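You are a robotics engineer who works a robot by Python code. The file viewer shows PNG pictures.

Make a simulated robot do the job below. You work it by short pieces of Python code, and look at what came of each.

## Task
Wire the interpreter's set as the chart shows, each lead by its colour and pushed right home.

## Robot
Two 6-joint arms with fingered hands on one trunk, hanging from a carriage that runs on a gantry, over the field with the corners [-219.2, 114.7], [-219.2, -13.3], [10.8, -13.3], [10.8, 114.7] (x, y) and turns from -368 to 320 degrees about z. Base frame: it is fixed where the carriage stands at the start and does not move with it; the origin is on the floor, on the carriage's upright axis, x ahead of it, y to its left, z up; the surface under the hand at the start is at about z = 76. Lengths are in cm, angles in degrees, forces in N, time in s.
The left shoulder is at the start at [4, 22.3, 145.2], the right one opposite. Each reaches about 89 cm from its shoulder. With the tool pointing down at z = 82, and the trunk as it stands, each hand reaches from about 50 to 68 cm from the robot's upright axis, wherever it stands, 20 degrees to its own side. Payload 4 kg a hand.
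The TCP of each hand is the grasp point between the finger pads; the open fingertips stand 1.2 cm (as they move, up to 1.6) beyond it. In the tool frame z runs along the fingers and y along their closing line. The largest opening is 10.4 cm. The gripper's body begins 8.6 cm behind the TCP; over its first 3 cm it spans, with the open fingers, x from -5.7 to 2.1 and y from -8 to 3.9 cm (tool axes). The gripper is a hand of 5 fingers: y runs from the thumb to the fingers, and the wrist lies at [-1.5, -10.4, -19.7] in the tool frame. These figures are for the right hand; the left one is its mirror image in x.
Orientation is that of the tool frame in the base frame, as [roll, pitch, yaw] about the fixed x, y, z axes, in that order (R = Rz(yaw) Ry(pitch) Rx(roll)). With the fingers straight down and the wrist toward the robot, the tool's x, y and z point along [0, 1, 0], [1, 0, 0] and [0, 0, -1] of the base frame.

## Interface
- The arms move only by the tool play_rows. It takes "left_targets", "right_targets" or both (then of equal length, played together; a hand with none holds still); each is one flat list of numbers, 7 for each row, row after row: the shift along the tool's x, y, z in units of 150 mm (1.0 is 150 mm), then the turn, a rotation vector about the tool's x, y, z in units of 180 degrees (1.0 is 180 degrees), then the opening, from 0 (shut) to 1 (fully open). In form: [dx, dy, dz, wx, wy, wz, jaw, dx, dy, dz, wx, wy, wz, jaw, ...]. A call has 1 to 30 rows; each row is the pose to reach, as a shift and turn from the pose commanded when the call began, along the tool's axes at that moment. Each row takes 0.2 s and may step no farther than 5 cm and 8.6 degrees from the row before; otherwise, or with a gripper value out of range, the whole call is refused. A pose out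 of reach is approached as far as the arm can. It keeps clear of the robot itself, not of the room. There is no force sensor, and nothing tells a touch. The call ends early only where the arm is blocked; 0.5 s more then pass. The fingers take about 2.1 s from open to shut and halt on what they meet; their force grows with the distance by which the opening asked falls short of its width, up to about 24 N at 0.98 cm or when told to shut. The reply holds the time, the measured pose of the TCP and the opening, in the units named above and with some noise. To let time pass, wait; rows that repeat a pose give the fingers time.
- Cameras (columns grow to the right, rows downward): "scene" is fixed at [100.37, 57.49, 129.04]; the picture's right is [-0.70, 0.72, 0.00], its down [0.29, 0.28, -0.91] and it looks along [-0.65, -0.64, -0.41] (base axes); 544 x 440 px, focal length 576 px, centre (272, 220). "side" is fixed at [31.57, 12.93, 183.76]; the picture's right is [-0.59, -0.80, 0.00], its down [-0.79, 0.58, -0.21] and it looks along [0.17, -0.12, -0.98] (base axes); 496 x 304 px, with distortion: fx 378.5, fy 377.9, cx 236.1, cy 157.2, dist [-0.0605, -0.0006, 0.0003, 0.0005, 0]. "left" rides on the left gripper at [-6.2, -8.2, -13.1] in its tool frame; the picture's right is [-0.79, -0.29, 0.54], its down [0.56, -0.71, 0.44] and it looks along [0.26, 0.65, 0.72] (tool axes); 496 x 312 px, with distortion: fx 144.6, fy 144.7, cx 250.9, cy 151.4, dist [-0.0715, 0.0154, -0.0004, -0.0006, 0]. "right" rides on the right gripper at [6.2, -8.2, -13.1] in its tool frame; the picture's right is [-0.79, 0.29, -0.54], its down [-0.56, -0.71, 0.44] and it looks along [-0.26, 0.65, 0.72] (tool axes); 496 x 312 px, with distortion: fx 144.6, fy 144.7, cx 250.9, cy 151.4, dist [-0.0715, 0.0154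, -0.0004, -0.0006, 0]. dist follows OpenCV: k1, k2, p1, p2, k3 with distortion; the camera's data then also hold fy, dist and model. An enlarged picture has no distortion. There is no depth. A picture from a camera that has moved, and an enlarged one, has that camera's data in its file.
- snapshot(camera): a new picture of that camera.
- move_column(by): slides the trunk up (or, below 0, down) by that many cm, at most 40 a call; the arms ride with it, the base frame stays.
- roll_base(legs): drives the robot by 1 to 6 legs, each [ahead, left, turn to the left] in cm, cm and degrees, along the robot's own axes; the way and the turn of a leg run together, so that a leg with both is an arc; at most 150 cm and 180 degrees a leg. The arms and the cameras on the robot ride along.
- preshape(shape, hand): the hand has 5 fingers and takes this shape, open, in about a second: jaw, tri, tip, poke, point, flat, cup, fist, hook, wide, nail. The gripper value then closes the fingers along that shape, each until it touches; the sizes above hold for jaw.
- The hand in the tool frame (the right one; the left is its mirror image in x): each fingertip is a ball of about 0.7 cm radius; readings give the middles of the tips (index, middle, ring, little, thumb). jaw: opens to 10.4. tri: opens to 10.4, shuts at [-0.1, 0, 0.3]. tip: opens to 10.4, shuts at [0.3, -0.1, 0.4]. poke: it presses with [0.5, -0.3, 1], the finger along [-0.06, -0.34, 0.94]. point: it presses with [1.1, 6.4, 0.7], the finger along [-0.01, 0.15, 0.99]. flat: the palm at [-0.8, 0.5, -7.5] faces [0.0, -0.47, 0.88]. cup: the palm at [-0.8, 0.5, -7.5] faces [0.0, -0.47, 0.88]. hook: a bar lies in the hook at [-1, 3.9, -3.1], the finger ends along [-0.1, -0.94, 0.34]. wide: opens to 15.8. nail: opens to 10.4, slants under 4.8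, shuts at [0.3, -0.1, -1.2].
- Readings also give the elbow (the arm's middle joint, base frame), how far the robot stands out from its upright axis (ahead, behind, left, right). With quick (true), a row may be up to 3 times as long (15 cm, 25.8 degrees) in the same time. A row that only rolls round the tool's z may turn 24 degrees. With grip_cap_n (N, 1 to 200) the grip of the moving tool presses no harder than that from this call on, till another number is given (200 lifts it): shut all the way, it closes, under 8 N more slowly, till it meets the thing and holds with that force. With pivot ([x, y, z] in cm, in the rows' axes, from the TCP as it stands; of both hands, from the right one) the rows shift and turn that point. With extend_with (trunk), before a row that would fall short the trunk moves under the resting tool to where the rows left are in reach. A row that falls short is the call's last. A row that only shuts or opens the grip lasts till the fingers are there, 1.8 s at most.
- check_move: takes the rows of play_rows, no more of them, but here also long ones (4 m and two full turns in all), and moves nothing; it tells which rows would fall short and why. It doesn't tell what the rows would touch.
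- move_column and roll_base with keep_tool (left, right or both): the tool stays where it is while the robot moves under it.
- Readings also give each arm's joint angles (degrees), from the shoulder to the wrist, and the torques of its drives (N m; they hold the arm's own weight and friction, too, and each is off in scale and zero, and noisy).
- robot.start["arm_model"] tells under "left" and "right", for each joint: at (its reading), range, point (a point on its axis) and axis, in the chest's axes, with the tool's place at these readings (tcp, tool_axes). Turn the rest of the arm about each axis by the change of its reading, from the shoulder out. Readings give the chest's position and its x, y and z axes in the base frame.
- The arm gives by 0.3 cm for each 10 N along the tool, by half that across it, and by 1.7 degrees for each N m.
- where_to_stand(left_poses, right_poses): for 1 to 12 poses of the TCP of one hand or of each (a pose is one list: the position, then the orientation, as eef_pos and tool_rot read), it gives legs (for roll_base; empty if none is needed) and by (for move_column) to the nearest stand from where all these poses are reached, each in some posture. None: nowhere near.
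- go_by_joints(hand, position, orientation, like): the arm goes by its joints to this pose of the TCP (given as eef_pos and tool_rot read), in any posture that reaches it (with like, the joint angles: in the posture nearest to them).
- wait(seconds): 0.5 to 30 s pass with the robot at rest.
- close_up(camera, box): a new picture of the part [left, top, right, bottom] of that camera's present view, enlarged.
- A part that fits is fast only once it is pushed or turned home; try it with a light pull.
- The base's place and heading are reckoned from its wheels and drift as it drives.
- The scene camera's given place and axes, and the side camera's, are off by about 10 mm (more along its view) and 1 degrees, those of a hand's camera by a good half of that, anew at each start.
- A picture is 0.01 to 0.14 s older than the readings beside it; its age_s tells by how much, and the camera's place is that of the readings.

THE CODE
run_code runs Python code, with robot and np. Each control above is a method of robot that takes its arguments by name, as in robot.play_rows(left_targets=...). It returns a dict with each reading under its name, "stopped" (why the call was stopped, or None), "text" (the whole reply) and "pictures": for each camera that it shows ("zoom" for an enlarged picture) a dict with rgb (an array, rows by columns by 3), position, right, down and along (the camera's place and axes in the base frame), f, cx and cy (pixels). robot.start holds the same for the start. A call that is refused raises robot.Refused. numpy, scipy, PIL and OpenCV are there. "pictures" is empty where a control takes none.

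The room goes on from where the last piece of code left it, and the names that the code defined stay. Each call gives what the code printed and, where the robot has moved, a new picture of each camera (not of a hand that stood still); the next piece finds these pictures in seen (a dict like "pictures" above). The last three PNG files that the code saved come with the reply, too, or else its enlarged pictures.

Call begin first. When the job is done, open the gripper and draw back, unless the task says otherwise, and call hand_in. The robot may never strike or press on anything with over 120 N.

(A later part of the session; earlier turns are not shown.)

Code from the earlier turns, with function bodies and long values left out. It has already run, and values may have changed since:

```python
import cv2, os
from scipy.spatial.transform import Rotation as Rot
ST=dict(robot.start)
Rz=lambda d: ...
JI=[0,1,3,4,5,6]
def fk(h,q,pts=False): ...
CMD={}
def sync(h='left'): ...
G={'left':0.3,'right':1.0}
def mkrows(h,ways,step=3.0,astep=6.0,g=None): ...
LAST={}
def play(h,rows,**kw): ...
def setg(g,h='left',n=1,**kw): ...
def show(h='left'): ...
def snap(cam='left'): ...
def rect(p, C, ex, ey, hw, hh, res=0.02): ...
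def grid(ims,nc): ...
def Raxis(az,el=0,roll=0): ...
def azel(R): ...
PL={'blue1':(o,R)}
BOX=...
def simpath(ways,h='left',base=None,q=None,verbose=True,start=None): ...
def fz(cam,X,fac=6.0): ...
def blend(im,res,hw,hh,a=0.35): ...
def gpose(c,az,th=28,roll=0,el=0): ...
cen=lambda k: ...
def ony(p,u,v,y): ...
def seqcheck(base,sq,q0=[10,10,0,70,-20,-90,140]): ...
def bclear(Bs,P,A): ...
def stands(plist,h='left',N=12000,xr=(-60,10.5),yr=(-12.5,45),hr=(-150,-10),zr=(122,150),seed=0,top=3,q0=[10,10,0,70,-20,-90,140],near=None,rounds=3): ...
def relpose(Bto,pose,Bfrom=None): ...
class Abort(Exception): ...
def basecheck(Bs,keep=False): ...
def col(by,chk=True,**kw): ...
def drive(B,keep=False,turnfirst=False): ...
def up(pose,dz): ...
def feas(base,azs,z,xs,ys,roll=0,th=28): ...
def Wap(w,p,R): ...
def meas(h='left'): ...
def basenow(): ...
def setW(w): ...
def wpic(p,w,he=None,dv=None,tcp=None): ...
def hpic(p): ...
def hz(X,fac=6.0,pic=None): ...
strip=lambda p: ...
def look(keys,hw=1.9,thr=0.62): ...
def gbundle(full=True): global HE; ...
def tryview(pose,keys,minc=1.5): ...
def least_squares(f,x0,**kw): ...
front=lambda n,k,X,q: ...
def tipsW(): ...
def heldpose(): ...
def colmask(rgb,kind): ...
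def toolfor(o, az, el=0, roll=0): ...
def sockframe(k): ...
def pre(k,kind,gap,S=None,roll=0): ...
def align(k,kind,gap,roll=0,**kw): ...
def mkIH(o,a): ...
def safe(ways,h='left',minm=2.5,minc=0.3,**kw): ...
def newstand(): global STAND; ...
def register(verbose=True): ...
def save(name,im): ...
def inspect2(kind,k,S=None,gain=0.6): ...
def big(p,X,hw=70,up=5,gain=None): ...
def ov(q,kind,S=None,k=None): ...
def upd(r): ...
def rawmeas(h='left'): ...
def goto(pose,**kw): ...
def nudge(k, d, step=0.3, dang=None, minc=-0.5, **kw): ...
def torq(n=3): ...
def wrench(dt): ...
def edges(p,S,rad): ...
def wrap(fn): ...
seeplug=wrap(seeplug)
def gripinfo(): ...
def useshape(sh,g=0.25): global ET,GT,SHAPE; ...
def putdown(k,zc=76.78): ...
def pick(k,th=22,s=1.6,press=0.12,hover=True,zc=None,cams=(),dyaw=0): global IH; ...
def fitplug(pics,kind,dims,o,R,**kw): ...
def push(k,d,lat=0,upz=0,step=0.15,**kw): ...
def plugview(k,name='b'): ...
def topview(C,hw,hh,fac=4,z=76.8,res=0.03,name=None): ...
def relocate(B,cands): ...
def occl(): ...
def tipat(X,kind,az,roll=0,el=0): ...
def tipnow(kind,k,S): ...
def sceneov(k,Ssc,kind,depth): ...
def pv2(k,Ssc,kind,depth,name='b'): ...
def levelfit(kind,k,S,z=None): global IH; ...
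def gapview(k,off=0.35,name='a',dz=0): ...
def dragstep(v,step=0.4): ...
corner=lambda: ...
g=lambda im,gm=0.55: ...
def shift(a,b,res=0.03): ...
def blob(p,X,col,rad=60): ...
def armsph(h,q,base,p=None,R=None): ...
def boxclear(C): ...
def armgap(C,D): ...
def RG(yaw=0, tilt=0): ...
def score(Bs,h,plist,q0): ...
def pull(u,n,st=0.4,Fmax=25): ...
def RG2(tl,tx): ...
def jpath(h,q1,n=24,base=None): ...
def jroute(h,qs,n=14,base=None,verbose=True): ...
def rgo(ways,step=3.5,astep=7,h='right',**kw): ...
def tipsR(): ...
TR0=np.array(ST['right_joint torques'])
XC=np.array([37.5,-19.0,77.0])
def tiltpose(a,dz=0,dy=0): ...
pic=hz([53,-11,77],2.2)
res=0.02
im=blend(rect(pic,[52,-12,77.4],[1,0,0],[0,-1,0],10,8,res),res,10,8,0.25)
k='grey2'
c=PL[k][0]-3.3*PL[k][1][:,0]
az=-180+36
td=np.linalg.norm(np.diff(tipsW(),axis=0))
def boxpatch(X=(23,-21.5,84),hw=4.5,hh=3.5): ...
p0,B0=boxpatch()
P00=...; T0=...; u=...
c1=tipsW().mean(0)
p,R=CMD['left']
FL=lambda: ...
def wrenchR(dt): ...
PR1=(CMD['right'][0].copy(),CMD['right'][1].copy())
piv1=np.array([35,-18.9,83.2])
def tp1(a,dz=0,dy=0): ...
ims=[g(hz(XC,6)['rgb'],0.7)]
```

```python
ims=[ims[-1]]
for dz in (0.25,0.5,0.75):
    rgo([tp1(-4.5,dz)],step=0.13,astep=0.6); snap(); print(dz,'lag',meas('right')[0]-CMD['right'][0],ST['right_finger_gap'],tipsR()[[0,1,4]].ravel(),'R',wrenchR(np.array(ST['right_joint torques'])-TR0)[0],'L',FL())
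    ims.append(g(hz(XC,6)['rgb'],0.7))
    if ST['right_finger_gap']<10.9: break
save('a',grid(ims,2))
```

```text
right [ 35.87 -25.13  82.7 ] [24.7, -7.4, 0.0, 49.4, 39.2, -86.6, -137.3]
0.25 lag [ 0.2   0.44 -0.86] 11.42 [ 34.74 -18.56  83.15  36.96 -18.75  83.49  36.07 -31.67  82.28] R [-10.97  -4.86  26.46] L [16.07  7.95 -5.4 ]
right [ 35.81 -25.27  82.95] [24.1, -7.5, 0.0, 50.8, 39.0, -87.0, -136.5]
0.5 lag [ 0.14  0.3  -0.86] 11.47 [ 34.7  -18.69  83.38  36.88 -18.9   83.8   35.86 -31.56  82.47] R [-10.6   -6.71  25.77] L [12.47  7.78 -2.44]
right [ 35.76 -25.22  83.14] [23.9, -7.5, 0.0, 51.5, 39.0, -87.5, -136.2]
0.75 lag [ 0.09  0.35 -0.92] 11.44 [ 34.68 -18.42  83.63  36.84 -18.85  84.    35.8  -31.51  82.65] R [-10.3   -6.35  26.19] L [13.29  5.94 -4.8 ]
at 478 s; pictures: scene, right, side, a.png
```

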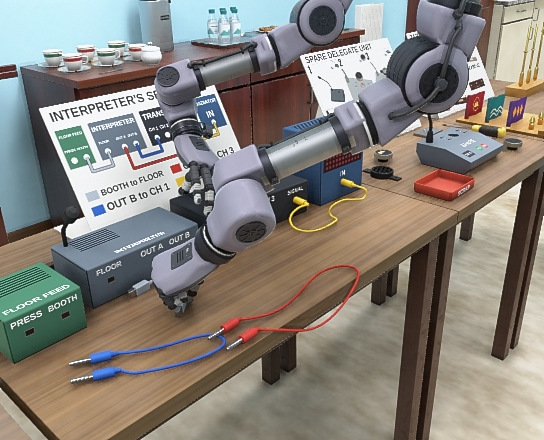

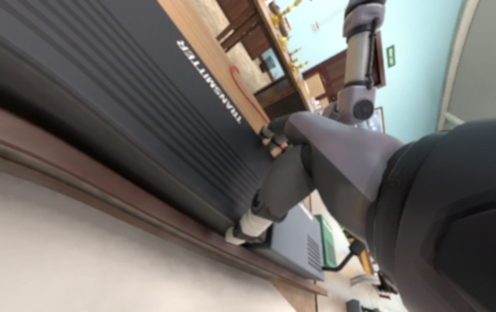

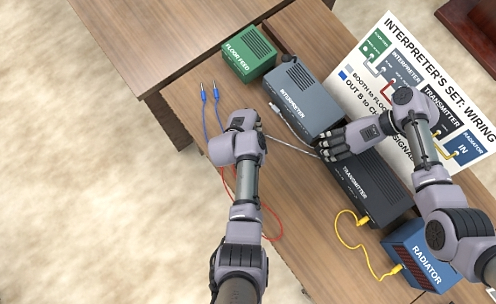

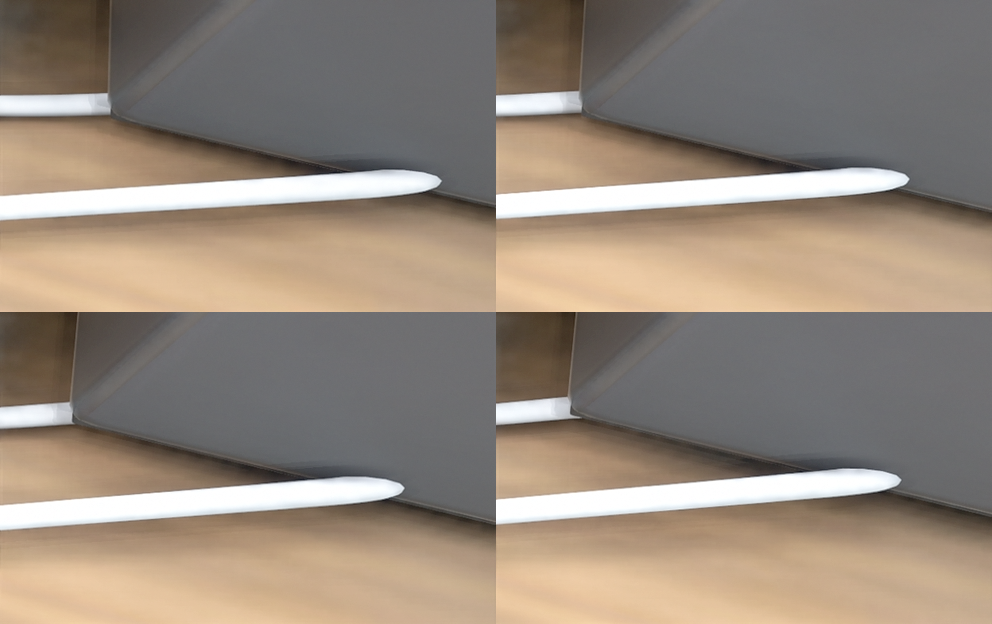

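```python
ims=[ims[-1]]
for i in range(3):
    p,R=CMD['left']; play('left',[(p+u*0.15*j,R,0.0) for j in (1,2)]); snap(); F=FL()
    print('went',round((meas()[0]-P00)@u,2),'L',F,ST['left_fingertips'][0],ST['left_fingertips'][4],'R',meas('right')[0],ST['right_finger_gap'],wrenchR(np.array(ST['right_joint torques'])-TR0)[0])
    ims.append(g(hz(XC,6)['rgb'],0.7))
    if np.linalg.norm(F[:2])>24: break
save('a',grid(ims,2))
save('b',fz('side',[40,-17,78],5)['rgb'])
```

```text
went 1.24 L [14.29  6.27 -4.81] [-0.59, 0.42, 0.34] [-0.33, -1.21, 0.36] R [ 35.88 -25.32  83.12] 11.42 [-12.32  -4.18  27.9 ]
went 1.5 L [13.77  9.66 -2.03] [-0.59, 0.42, 0.34] [-0.33, -1.21, 0.36] R [ 35.88 -25.27  83.1 ] 11.42 [-11.9   -6.04  25.68]
went 1.57 L [19.99  9.05 -8.11] [-0.59, 0.42, 0.34] [-0.33, -1.21, 0.36] R [ 35.96 -25.03  83.28] 11.45 [-15.17  -5.64  26.33]
at 481 s; pictures: scene, left, side, a.png, b.png
```

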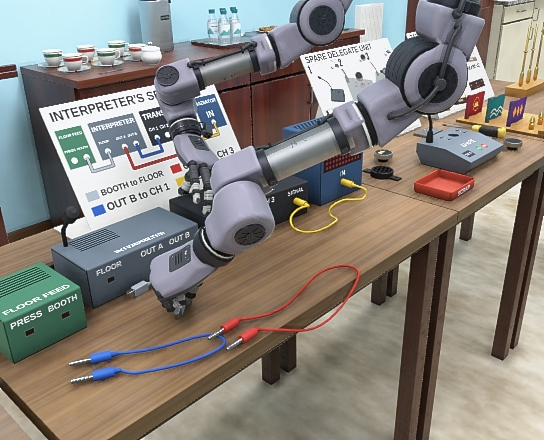

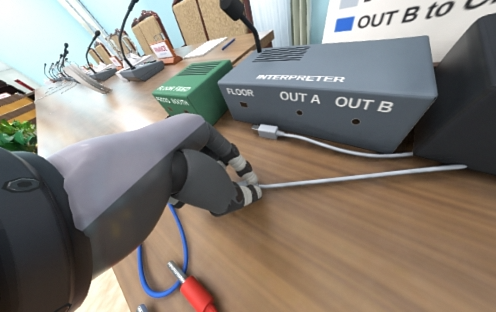

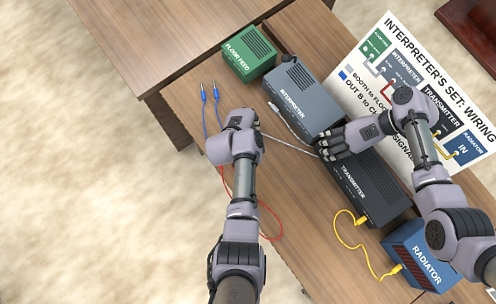

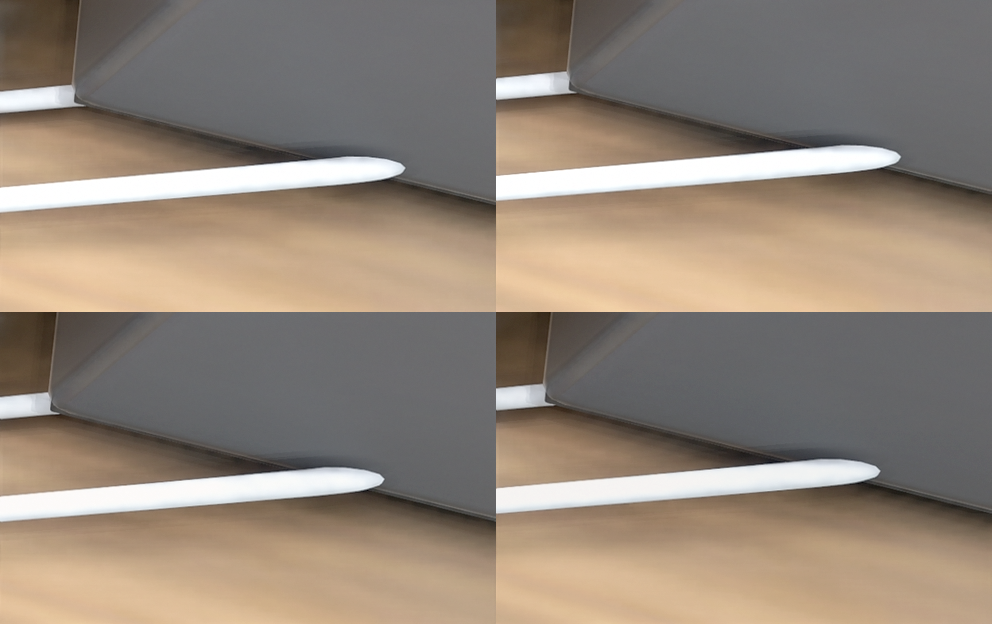

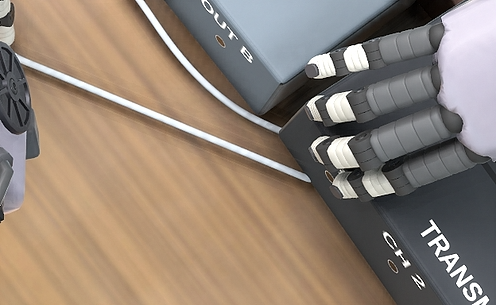

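```python
def state(tag=''):
    Fs=[];Fr=[]
    for i in range(3): snap(); Fs.append(FL()); Fr.append(wrenchR(np.array(ST['right_joint torques'])-TR0)[0])
    print(tag,'went',round((meas()[0]-P00)@u,2),'L',np.mean(Fs,0),ST['left_fingertips'][0],ST['left_fingertips'][4],'| R',meas('right')[0],ST['right_finger_gap'],np.mean(Fr,0))
state('a'); ims=[g(hz(XC,6)['rgb'],0.7)]
for i in range(2):
    upd(robot.wait(seconds=3)); state('w'); ims.append(g(hz(XC,6)['rgb'],0.7))
save('a',grid(ims,2))
```

```text
a went 1.57 L [19.99  9.05 -8.11] [-0.59, 0.42, 0.34] [-0.33, -1.21, 0.36] | R [ 35.96 -25.03  83.28] 11.45 [-15.17  -5.64  26.33]
w went 1.74 L [16.16  9.56 -3.92] [-0.59, 0.42, 0.34] [-0.33, -1.21, 0.36] | R [ 36.03 -25.22  83.29] 11.42 [-13.72  -8.58  24.4 ]
w went 2.02 L [12.67  2.79 -5.89] [-0.59, 0.42, 0.34] [-0.33, -1.21, 0.36] | R [ 35.84 -26.21  84.27] 8.99 [-1.04  5.27  3.46]
at 487 s; pictures: scene, right, left, side, a.png
```

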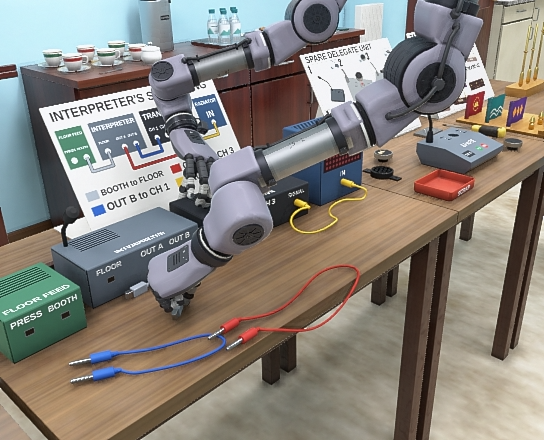

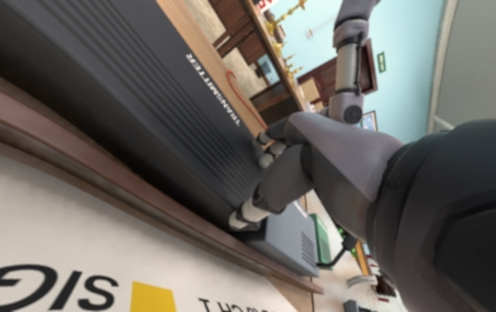

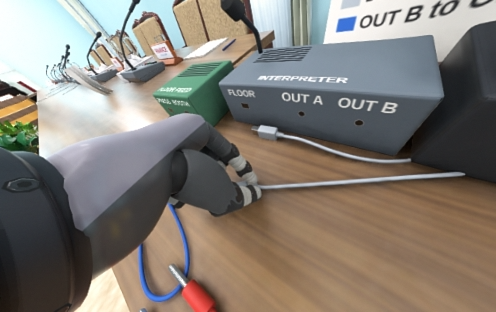

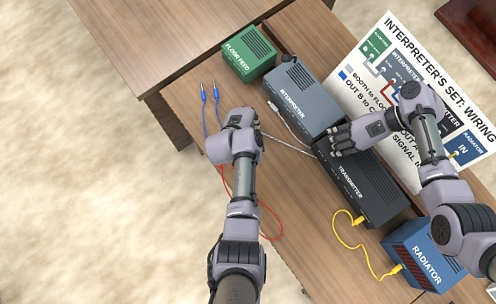

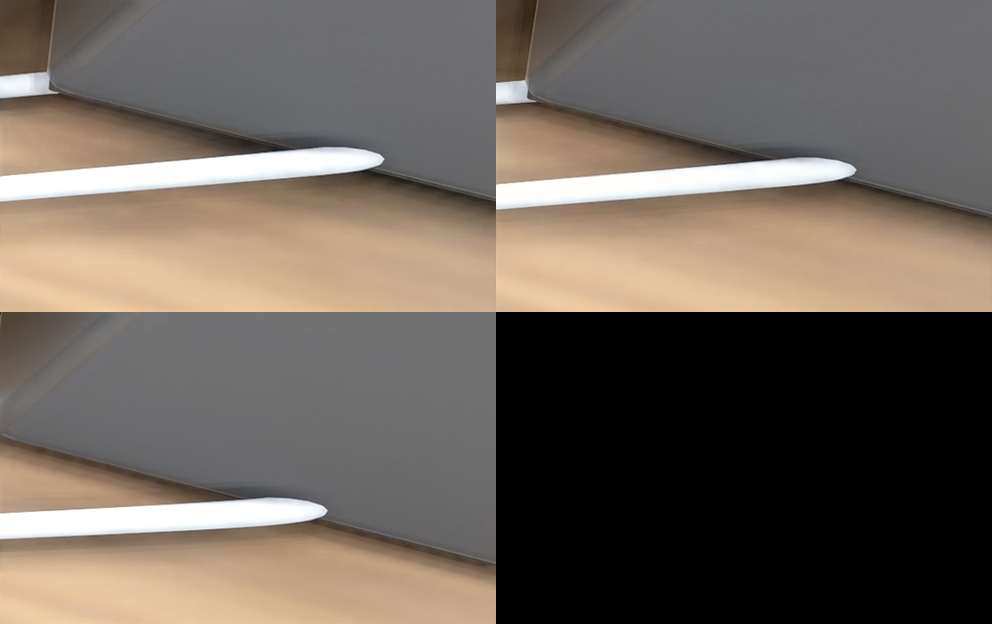

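```python
p,R=CMD['left']; play('left',[(p-u*0.3*j,R,0.0) for j in (1,2,3)]); snap(); print('L',FL())
p,R=CMD['right']; G['right']=0.55; play('right',[(p+[0,0,0.5*j],R,0.55) for j in (1,2,3,4,5,6)]); setg(0.9,h='right',n=2,grip_cap_n=200); sync('right')
print(tipsR())
setg(0.16,n=2,grip_cap_n=200); p,R=CMD['left']; play('left',[(p+[0,0,0.6*j],R,0.16) for j in (1,2,3,4,5)]); snap(); sync('left'); show()
ps=fz('side',[32,-20,80],2.2); res=0.035
im=blend(g(rect(ps,[32,-18,76.4],[1,0,0],[0,-1,0],26,14,res),0.7),res,26,14,0.25); save('a',im)
```

```text
SHORT 1.36 0.9 clock: 487.6
left_eef_pos: [54.18, -9.67, 77.46]
left_tool_rot: [178.8, 18.7, 49.6]
left_finger_gap: 0.27
left_shape: tip
left_fingertips: [[-0.59, 0.42, 0.34], [1.0, -0.21, -5.88], [2.72, -0.34, -6.51], [4.3, -0.7, -7.09], [-0.01, -1.03, 0.3]]
left_joint angles: [9.9, -2.4, 0.0, 58.1, 26.1, -31.8, -13.4]
left_joint torques: [11.72, 0.6, -0.35, 5.49, -1.08, 0.89, -0.11]
left_elbow: [27.11, 16.38, 
L [ 3.61 -2.81 -4.26]
[[ 33.94 -18.11  88.12]
 [ 36.09 -18.06  88.78]
 [ 38.2  -18.22  89.9 ]
 [ 39.85 -19.57  91.99]
 [ 35.06 -33.63  86.82]]
left pos [54.12 -9.19 80.2 ] rpy [178.9, 18.5, 49.6] dcmd [0. 0. 0.] gap 1.67 q [6.6, -2.8, 0.0, 67.7, 22.0, -37.4, -8.9] chest [  4.17   8.24 -38.81 145.93]
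at 494 s; pictures: scene, right, left, side, a.png
```

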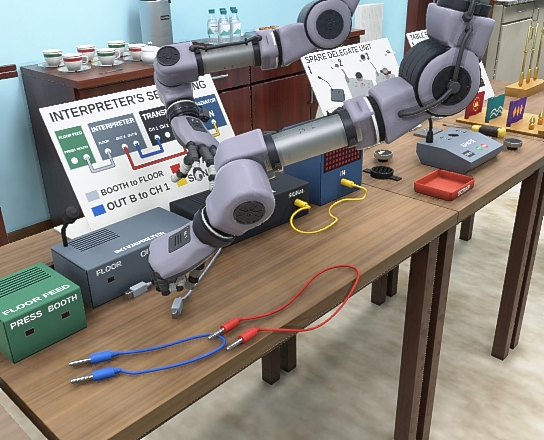

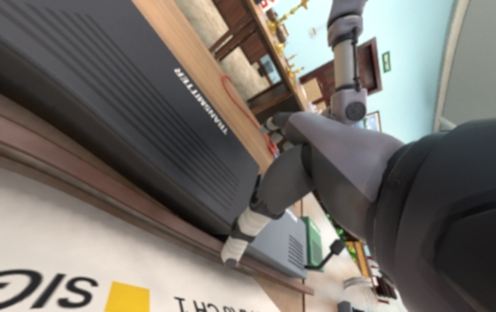

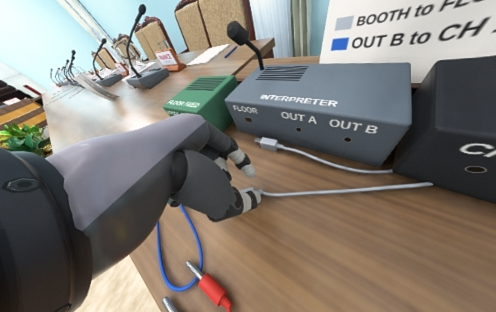

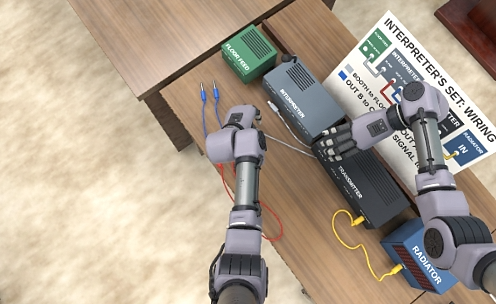

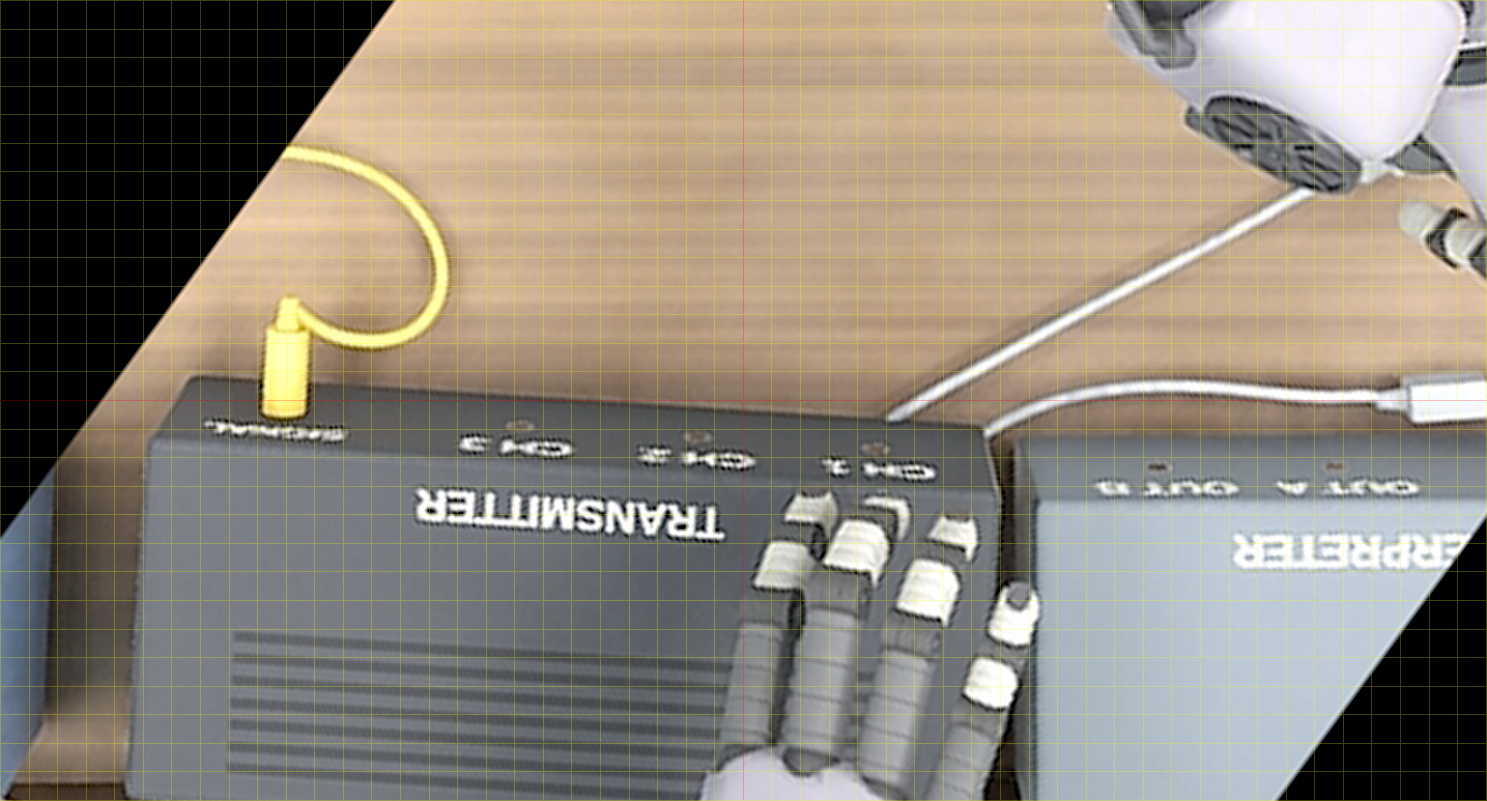

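```python
BOX['trans']=([12,-31.5,70],[40.8,-17.6,84.2])
qv=[35,-5,0,110,36,-80,-110]
p,R=CMD['right']; rgo([(p+[0.5,0,3.5],R)],step=1.5)
W,cl,ag=jroute('right',[qv,[35,15,0,115,36,-80,-110]],n=12)
if cl[0]>2: rgo(W)
P1=[gpose([37.5,-17.6,77],-90,28),gpose([37.5,-12,82],-90,28),gpose([57.5,-17.8,78],-90,25),gpose([57.5,-12,80],-120,20),gpose([53.5,-10,77],-150,18),gpose([44,-3,77.5],-115,18)]
B=stands(P1,top=4,q0=[0,10,0,80,-10,-70,100],xr=(-25,10.5))
```

```text
right [ 36.16 -25.62  90.18] [19.9, -8.4, 0.0, 71.0, 39.1, -100.5, -127.0]
route (1.5, 'wrist', 'chart3') (18.2, 'hand', 'cam') [[38.0, -28.0, 93.0], [45.0, -37.0, 105.0], [48.0, -42.0, 121.0], [47.0, -46.0, 133.0], [44.0, -50.0, 134.0], [40.0, -54.0, 135.0]] [ 38. -56. 136.]
[  -5.   44. -100.  127.] score 26 mg 26 cl 6.5 [[17, 16, 68, -23, -76, 124], [-18, 40, 100, 2, -71, 112]]
[  -4.   45. -101.  127.] score 26 mg 26 cl 6.6 [[17, 16, 67, -24, -75, 126], [-18, 39, 100, 0, -71, 112]]
[  -2.   43. -103.  129.] score 26 mg 26 cl 6.9 [[12, 16, 71, -24, -77, 128], [-23, 38, 102, -2, -71, 117]]
[ -6.  41. -98. 126.] score 26 mg 26 cl 6.5 [[13, 17, 75, -22, -77, 123], [-23, 43, 104, 2, -69, 115]]
at 495 s; pictures: scene, right, side
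```

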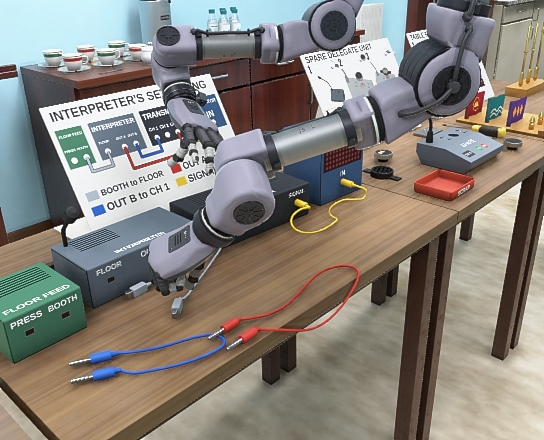

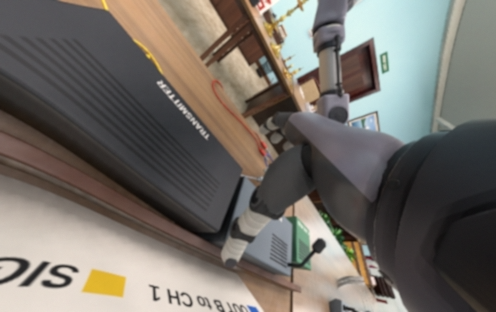

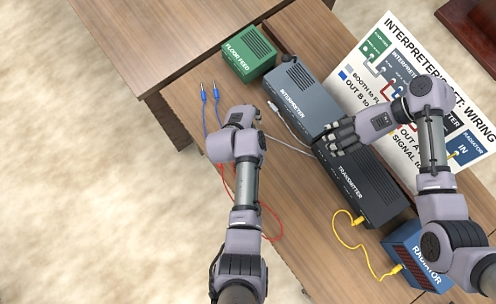

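```python
rgo([(np.array([36,-23.5,90]),RG2(-25,0))],step=1.5,astep=4)
W,cl,ag=jroute('right',[qv,[35,15,0,115,36,-80,-110]],n=12)
if cl[0]>2: rgo(W)
B=stands(P1,top=4,q0=[0,10,0,80,-10,-70,100],xr=(-25,10.5),yr=(0,30),zr=(128,150))
```

```text
right hand would fall short: row 2 (row 2: the arm would meet the robot's body; short by 0.8 cm and 3.0 degrees; another posture of the arm reaches the last pose; with extend_with the robot looks for a place from which the rows are in reach)
right fingertips at the last pose, as now bent (base frame): [[34.5, -15.7, 90.3], [36.6, -15.6, 91.2], [38.5, -15.6, 92.4], [40.1, -16.8, 94.8], [35.7, -31.3, 90.8]]
Traceback (most recent call last):
  File "code172", line 1, in <module>
    rgo([(np.array([36,-23.5,90]),RG2(-25,0))],step=1.5,astep=4)
    ~~~^^^^^^^^^^^^^^^^^^^^^^^^^^^^^^^^^^^^^^^^^^^^^^^^^^^^^^^^^
  File "code159", line 6, in rgo
    if not t.startswith('every row is in reach'): print(t); raise Abort('check_move')
                                                            ^^^^^^^^^^^^^^^^^^^^^^^^^
Abort: check_move
at 495 s; pictures: scene, side
```

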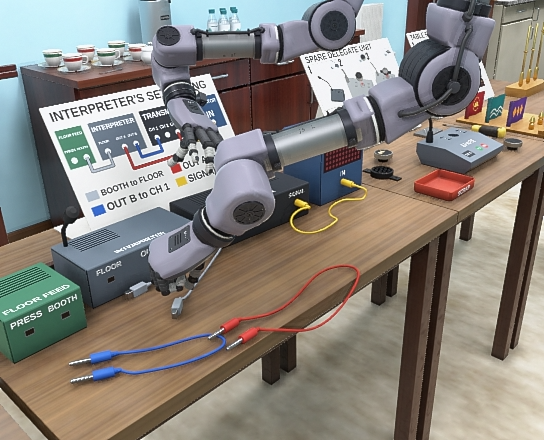

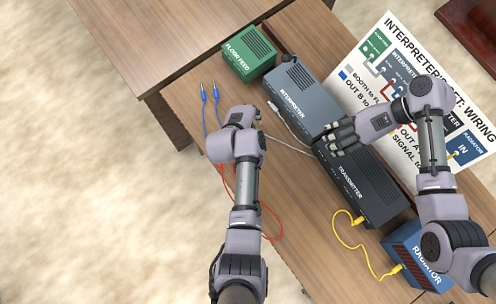

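```python
def chartd(c_):
    n=np.array([0.866,0.5]); t=np.array([-0.5,0.866]); v_=np.array([c_[1]+37.55,c_[2]-83.95]); s_=np.clip(v_@t,-9,27.5); dx=max(0,5-c_[0],c_[0]-60)
    return np.hypot(np.linalg.norm(v_-t*s_),dx)
q0=np.array(ST['right_joint angles'],float); qm=[22,-8.8,0,86,36,-95,-124]; m=99
for a,b_ in ((q0,qm),(qm,qv)):
    for t in np.linspace(0,1,13):
        q=np.array(a)+(np.array(b_)-np.array(a))*t; m=min(m,min(chartd(c_)-r_ for c_,r_,n in armsph('right',q,basenow())))
print('chart clearance',m)
W,cl,ag=jroute('right',[qm,qv,[35,15,0,115,36,-80,-110]],n=8)
if m>2.5: rgo(W)
B=stands(P1,top=4,q0=[0,10,0,80,-10,-70,100],xr=(-25,10.5),yr=(0,30),zr=(128,150))
```

```text
chart clearance 6.90510506723802
route (1.4, 'wrist', 'chart3') (17.1, 'hand', 'cam') [[37.0, -27.0, 91.0], [41.0, -30.0, 96.0], [44.0, -35.0, 104.0], [48.0, -42.0, 120.0], [47.0, -46.0, 133.0], [42.0, -52.0, 135.0]] [ 38. -56. 136.]
right [ 37.7  -56.05 136.33] [35.2, 15.0, 0.0, 114.6, 36.3, -79.8, -110.4]
[-13.  30. -87. 128.] score 25 mg 25 cl 6.2 [[5, 15, 83, -22, -72, 116], [-28, 45, 103, 2, -59, 109]]
[-13.  29. -87. 128.] score 25 mg 25 cl 6.2 [[4, 15, 83, -22, -72, 115], [-28, 45, 103, 3, -58, 109]]
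[-12.  30. -88. 128.] score 25 mg 25 cl 6.3 [[4, 15, 84, -22, -73, 116], [-29, 45, 104, 2, -59, 111]]
[-14.  30. -87. 128.] score 25 mg 25 cl 6.2 [[6, 15, 82, -22, -71, 115], [-26, 44, 102, 3, -58, 107]]
at 503 s; pictures: scene, right, side
```

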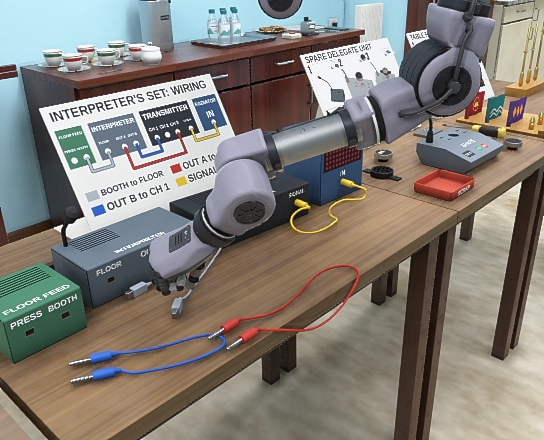

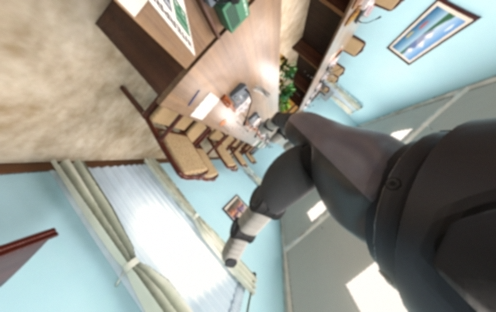

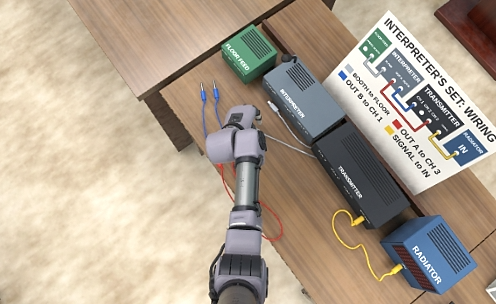

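```python
B=[-8,26,-86,132]
print(boxclear(armsph('right',np.array(ST['right_joint angles'],float),B)))
safe([gpose([55,-7,86],-140,18,5)],minc=2)
drive([4.2,8.2,-65,140],keep=True,turnfirst=True)
drive(B,keep=True,turnfirst=True); newstand(); sync('left'); show()
```

```text
(7.9, 'elbow', 'mic2')
sim: margin 7.9 err 0.0 q [  1.  -1.  85.  17. -47.   1.] clear (7.5, 'hand', 'table')
basecheck (11.6, 'hand', 'table') 9.065023963199518
basecheck (11.5, 'hand', 'interp') 33.06704707335742
base [  4.13   8.23 -65.2  140.26]
basecheck (11.5, 'hand', 'interp') 0.8303599310337404
Traceback (most recent call last):
  File "code174", line 5, in <module>
    drive(B,keep=True,turnfirst=True); newstand(); sync('left'); show()
    ~~~~~^^^^^^^^^^^^^^^^^^^^^^^^^^^^
  File "code31", line 32, in drive
    if c<0.8 or mm<2: raise Abort('drive')
                      ^^^^^^^^^^^^^^^^^^^^
Abort: drive
at 509 s; pictures: scene, right, left, side
```

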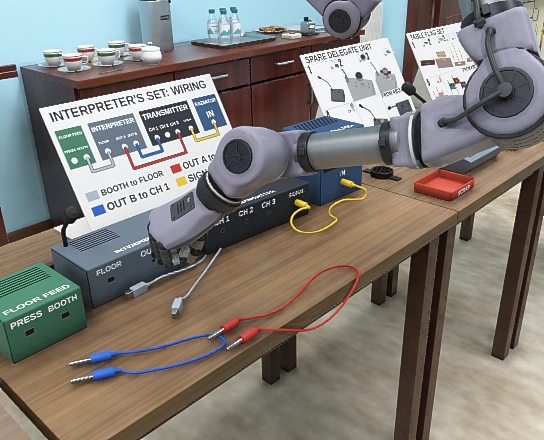

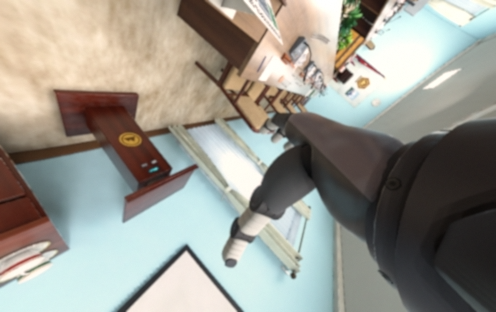

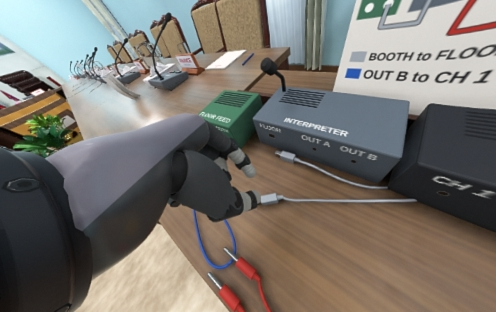

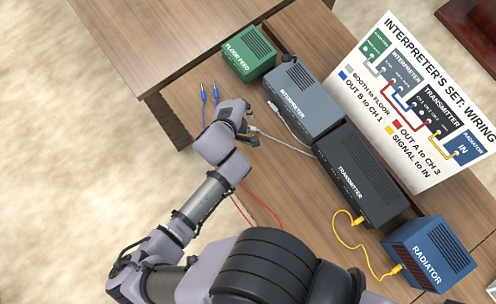

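```python
drive([-2,17,-75,137],keep=True)
drive(B,keep=True); newstand(); sync('left'); sync('right')
DET=[]
for c,az in (([56,-7,84],-100),([50,-8,83],-90),([44,-8,82],-90)):
    safe([gpose(c,az,22)],minc=1.5); look(['BOOTH','FLOOR','OUTA','OUTB'])
register(); sync('left'); show()
```

```text
basecheck (11.6, 'hand', 'interp') 35.634821240755485
basecheck (11.5, 'hand', 'interp') 36.540338646278784
base [ -1.95  17.12 -75.01 137.14]
basecheck (11.5, 'hand', 'interp') 19.421668056449022
basecheck (11.4, 'hand', 'interp') 19.189232946892098
base [ -8.11  25.94 -86.08 132.17]
sim: margin 23.1 err 0.01 q [-25.  51.  98.   9. -61. 121.] clear (8.9, 'hand', 'table')
BOOTH 0.61 FLOOR 0.86 OUTA 0.93 OUTB 0.92 
sim: margin 38.4 err 0.0 q [-16.  35. 101.  -4. -77. 121.] clear (7.9, 'hand', 'table')
BOOTH 0.39 FLOOR 0.8 OUTA 0.92 OUTB 0.92 
sim: margin 34.1 err 0.0 q [-15.  24. 104. -14. -80. 118.] clear (6.9, 'hand', 'table')
BOOTH 0.36 FLOOR 0.7 OUTA 0.88 OUTB 0.9 
W [ 0.12 -0.11 -0.11  0.14] rms px 3.150852300945287 n 9
left pos [43.96 -7.5  81.95] rpy [-174.5, 21.4, 105.9] dcmd [0. 0. 0.] gap 1.67 q [-15.4, 24.1, 0.0, 104.4, -13.9, -80.4, 117.8] chest [ -8.15  25.78 -85.95 132.03]
at 525 s; pictures: scene, right, left, side, 1700_zoom.png, 1701_zoom.png, 1702_zoom.png
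```

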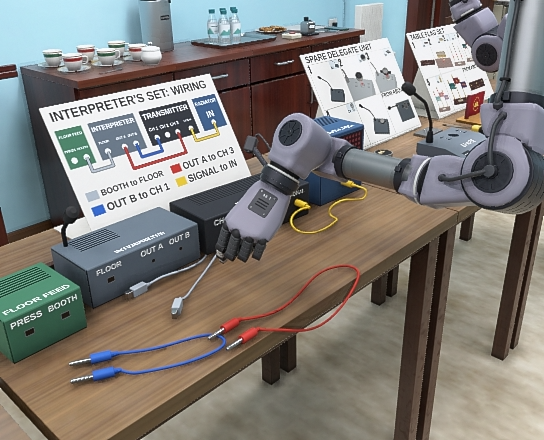

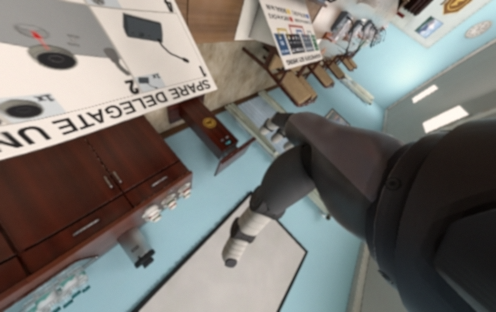

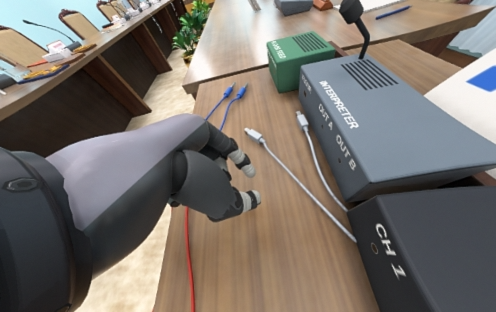

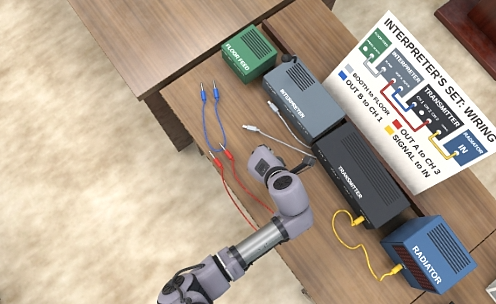

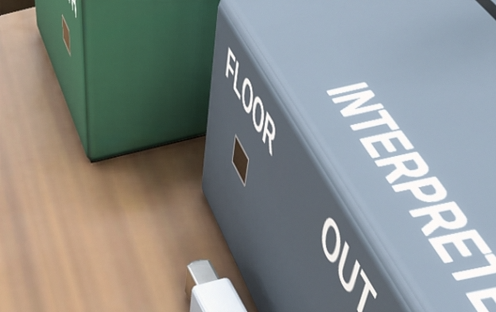

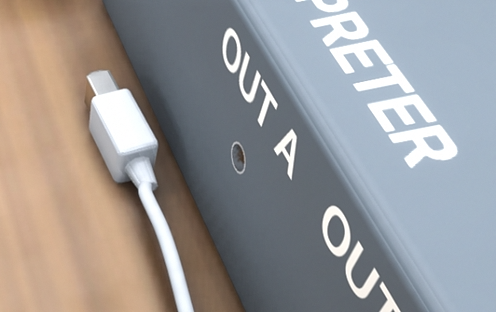

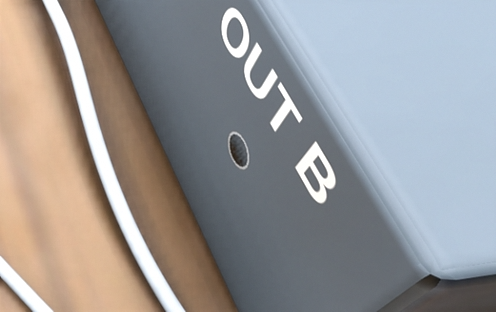

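```python
best=[]
for az in (-120,-140,-160):
    for th,ro in ((25,35),(15,45),(10,55)):
        ps_=gpose([46,-11,80.5],az,th,ro); cam=ps_[0]+ps_[1]@np.array([-6.2,-8.2,-13.1]); mm,me,q=simpath([up(ps_,2),ps_],verbose=False)
        print(az,th,ro,np.round(cam,1),round(mm),round(me,2),LAST['cl'],np.round(q[JI]))
```

```text
-120 25 35 [33.  -5.  89.3] 24 0.01 (3.6, 'wrist2', 'table') [-22.  26.  81. -73. -38. 148.]
-120 15 45 [30.8 -6.8 86.4] 26 0.0 (0.8, 'wrist2', 'table') [-18.  20.  75. -85. -49. 146.]
-120 10 55 [29.8 -7.7 83.4] 19 0.0 (-2.1, 'wrist2', 'table') [-13.  17.  66. -99. -58. 153.]
-140 25 35 [35.8 -0.9 89.3] 0 3.83 (4.5, 'thumb', 'table') [ -27.   40.   76. -101.  -23.  172.]
-140 15 45 [33.2 -1.9 86.4] 2 0.01 (3.6, 'thumb', 'table') [ -24.   32.   74. -103.  -35.  170.]
-140 10 55 [31.9 -2.4 83.4] 0 0.49 (2.0, 'wrist2', 'table') [ -20.   27.   67. -113.  -46.  172.]
-160 25 35 [39.9  1.9 89.3] 0 22.87 (4.5, 'thumb', 'table') [ -27.   55.   75. -148.  -19.  172.]
-160 15 45 [37.1  2.  86.4] 0 13.06 (3.6, 'thumb', 'table') [ -26.   45.   71. -135.  -30.  172.]
-160 10 55 [35.7  1.9 83.4] 0 10.97 (2.6, 'thumb', 'table') [ -22.   39.   64. -137.  -42.  172.]
at 525 s; pictures: none, as the robot has not moved
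```

```python
goto(gpose([57.5,-7,81],-146,18),minc=1.5)
pic=hz([50,-13,77],1.7)
res=0.025; im=blend(rect(pic,[48,-13,76.7],[1,0,0],[0,-1,0],14,9,res),res,14,9,0.25); save('a',im)
PL['grey2']=(np.array([56.3,-7.3,76.96]),Raxis(40))
ims=seeplug('grey2',['scene'],offs=3.,sp=(.6,.6,.03),sr=(1,1,8)); save('b',grid(ims,2))
```

```text
sim: margin 37.5 err 0.02 q [-26.  58.  85.  40. -27.  61.] clear (6.4, 'hand', 'table')
sim: margin 39.8 err 0.0 q [-26.  58.  85.  41. -27.  61.] clear (6.4, 'hand', 'table')
fit score 104 [63, 64] | grey2 [56.23 -7.81 76.95] (40.5, -1.2) moved [-0.07 -0.51 -0.01]
at 528 s; pictures: scene, left, side, a.png, b.png
```

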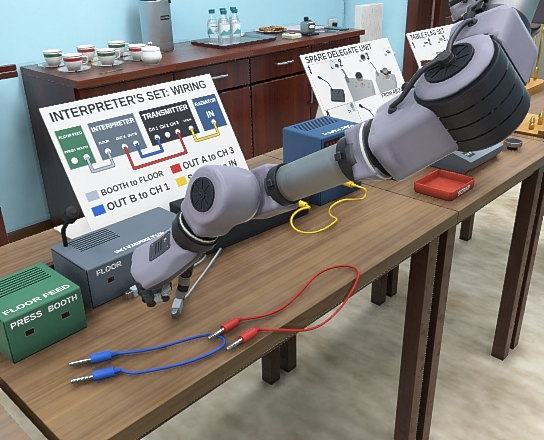

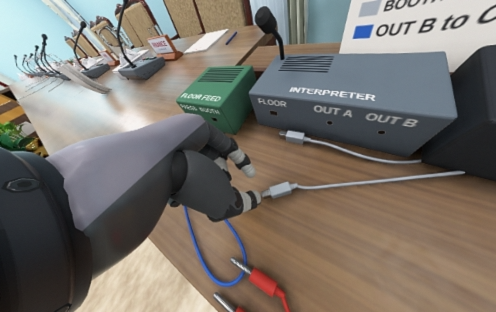

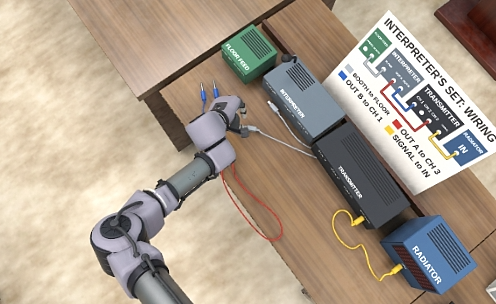

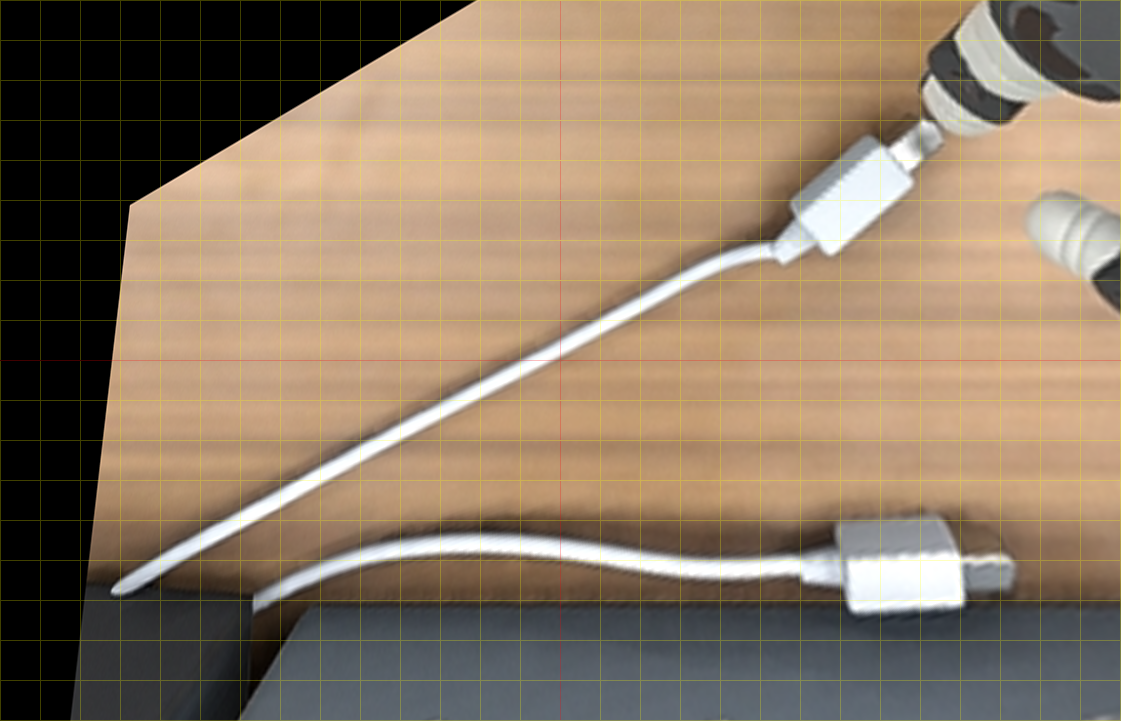

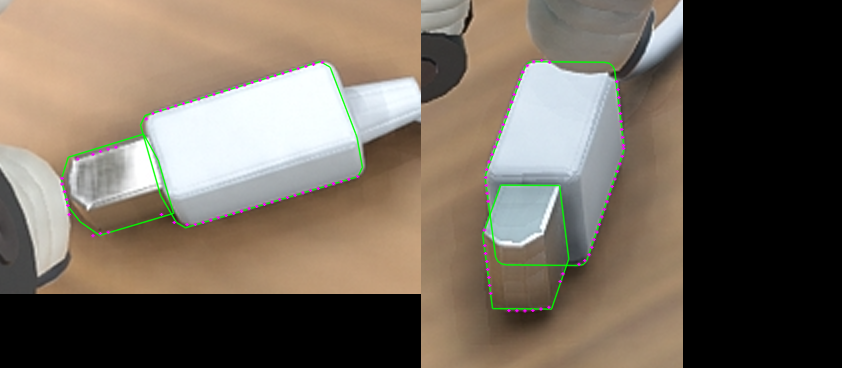

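```python
def fork(k,daz=0,th=18,ro=0,s=3.3,z=77.08):
    c=PL[k][0]-s*PL[k][1][:,0]; c[2]=z; az=azel(PL[k][1])[0]-180+daz
    setg(0.14,n=2,grip_cap_n=200)
    goto(gpose(c+[0,0,2.2],az,th,ro),minc=0.8)
    safe([gpose(c,az,th,ro)],step=0.5,minc=0.8)
    setg(0.0,n=3,grip_cap_n=5); snap(); td=np.linalg.norm(np.diff(tipsW(),axis=0)); print('fork',ST['left_finger_gap'],td)
    if not 1.55<td<2.05: raise Abort('fork')
    setg(0.0,n=2,grip_cap_n=8); return c,az
c,az=fork('grey2',-6)
E=np.array([37.15,-18.68,76.7]); rad=np.linalg.norm((c-E)[:2]); print(rad)
def polar(r,a,z=77.6): return gpose([E[0]+r*np.cos(np.radians(a)),E[1]+r*np.sin(np.radians(a)),z],a-180,18)
def tension():
    snap(); return tipsW().mean(0)
safe([polar(rad-0.3,28)],step=0.4,minc=0.5)
print(simpath([polar(rad,a) for a in range(30,116,5)]))
ims=[]; r=rad+0.45
for a in (28,38,48,58,68,78):
    play('left',mkrows('left',[polar(r,a-5),polar(r,a)] if a>28 else [polar(r,a)],0.8,3)); t=tension(); v_=(t-E)[:2]; rr=np.linalg.norm(v_)
    print(a,'r cmd',round(r,2),'r',round(rr,2),'lag',round((meas()[0]-CMD['left'][0])[:2]@v_/rr,2),ST['left_fingertips'][0],ST['left_fingertips'][4])
    ims.append(g(hz(E,6)['rgb'],0.7))
save('a',grid(ims,3))
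```

```text
sim: margin 43.9 err 0.0 q [-18.  49.  86.  32. -34.  59.] clear (4.7, 'hand', 'table')
sim: margin 47.6 err 0.01 q [-18.  49.  86.  32. -34.  59.] clear (4.7, 'hand', 'table')
sim: margin 50.7 err 0.0 q [-15.  45.  81.  32. -33.  54.] clear (2.5, 'hand', 'table')
fork 0.24 1.7913961036018817
18.726764840523273
sim: margin 50.5 err 0.0 q [-15.  48.  82.  41. -33.  43.] clear (2.7, 'hand', 'table')
sim: margin 2.7 err 0.0 q [-15.  -7. 101. -43. -93. 130.] clear (3.0, 'hand', 'table')
(np.float64(2.7357902533762433), np.float64(0.004221455279272701), array([-14.96,  -7.26,   0.  , 101.11, -43.35, -92.63, 130.32]))
28 r cmd 19.18 r 18.96 lag -0.21 [-0.55, 0.61, 0.44] [-0.05, -1.05, 0.37]
38 r cmd 19.18 r 19.04 lag -0.21 [-0.55, 0.61, 0.44] [0.06, -0.88, 0.3]
48 r cmd 19.18 r 19.14 lag -0.11 [-0.55, 0.61, 0.44] [0.06, -0.88, 0.3]
58 r cmd 19.18 r 19.22 lag -0.03 [-0.55, 0.61, 0.44] [0.06, -0.88, 0.3]
68 r cmd 19.18 r 19.14 lag -0.11 [-0.55, 0.61, 0.44] [0.06, -0.88, 0.3]
78 r cmd 19.18 r 19.02 lag -0.22 [-0.55, 0.61, 0.44] [0.04, -0.81, 0.32]
at 543 s; pictures: scene, left, side, a.png
```

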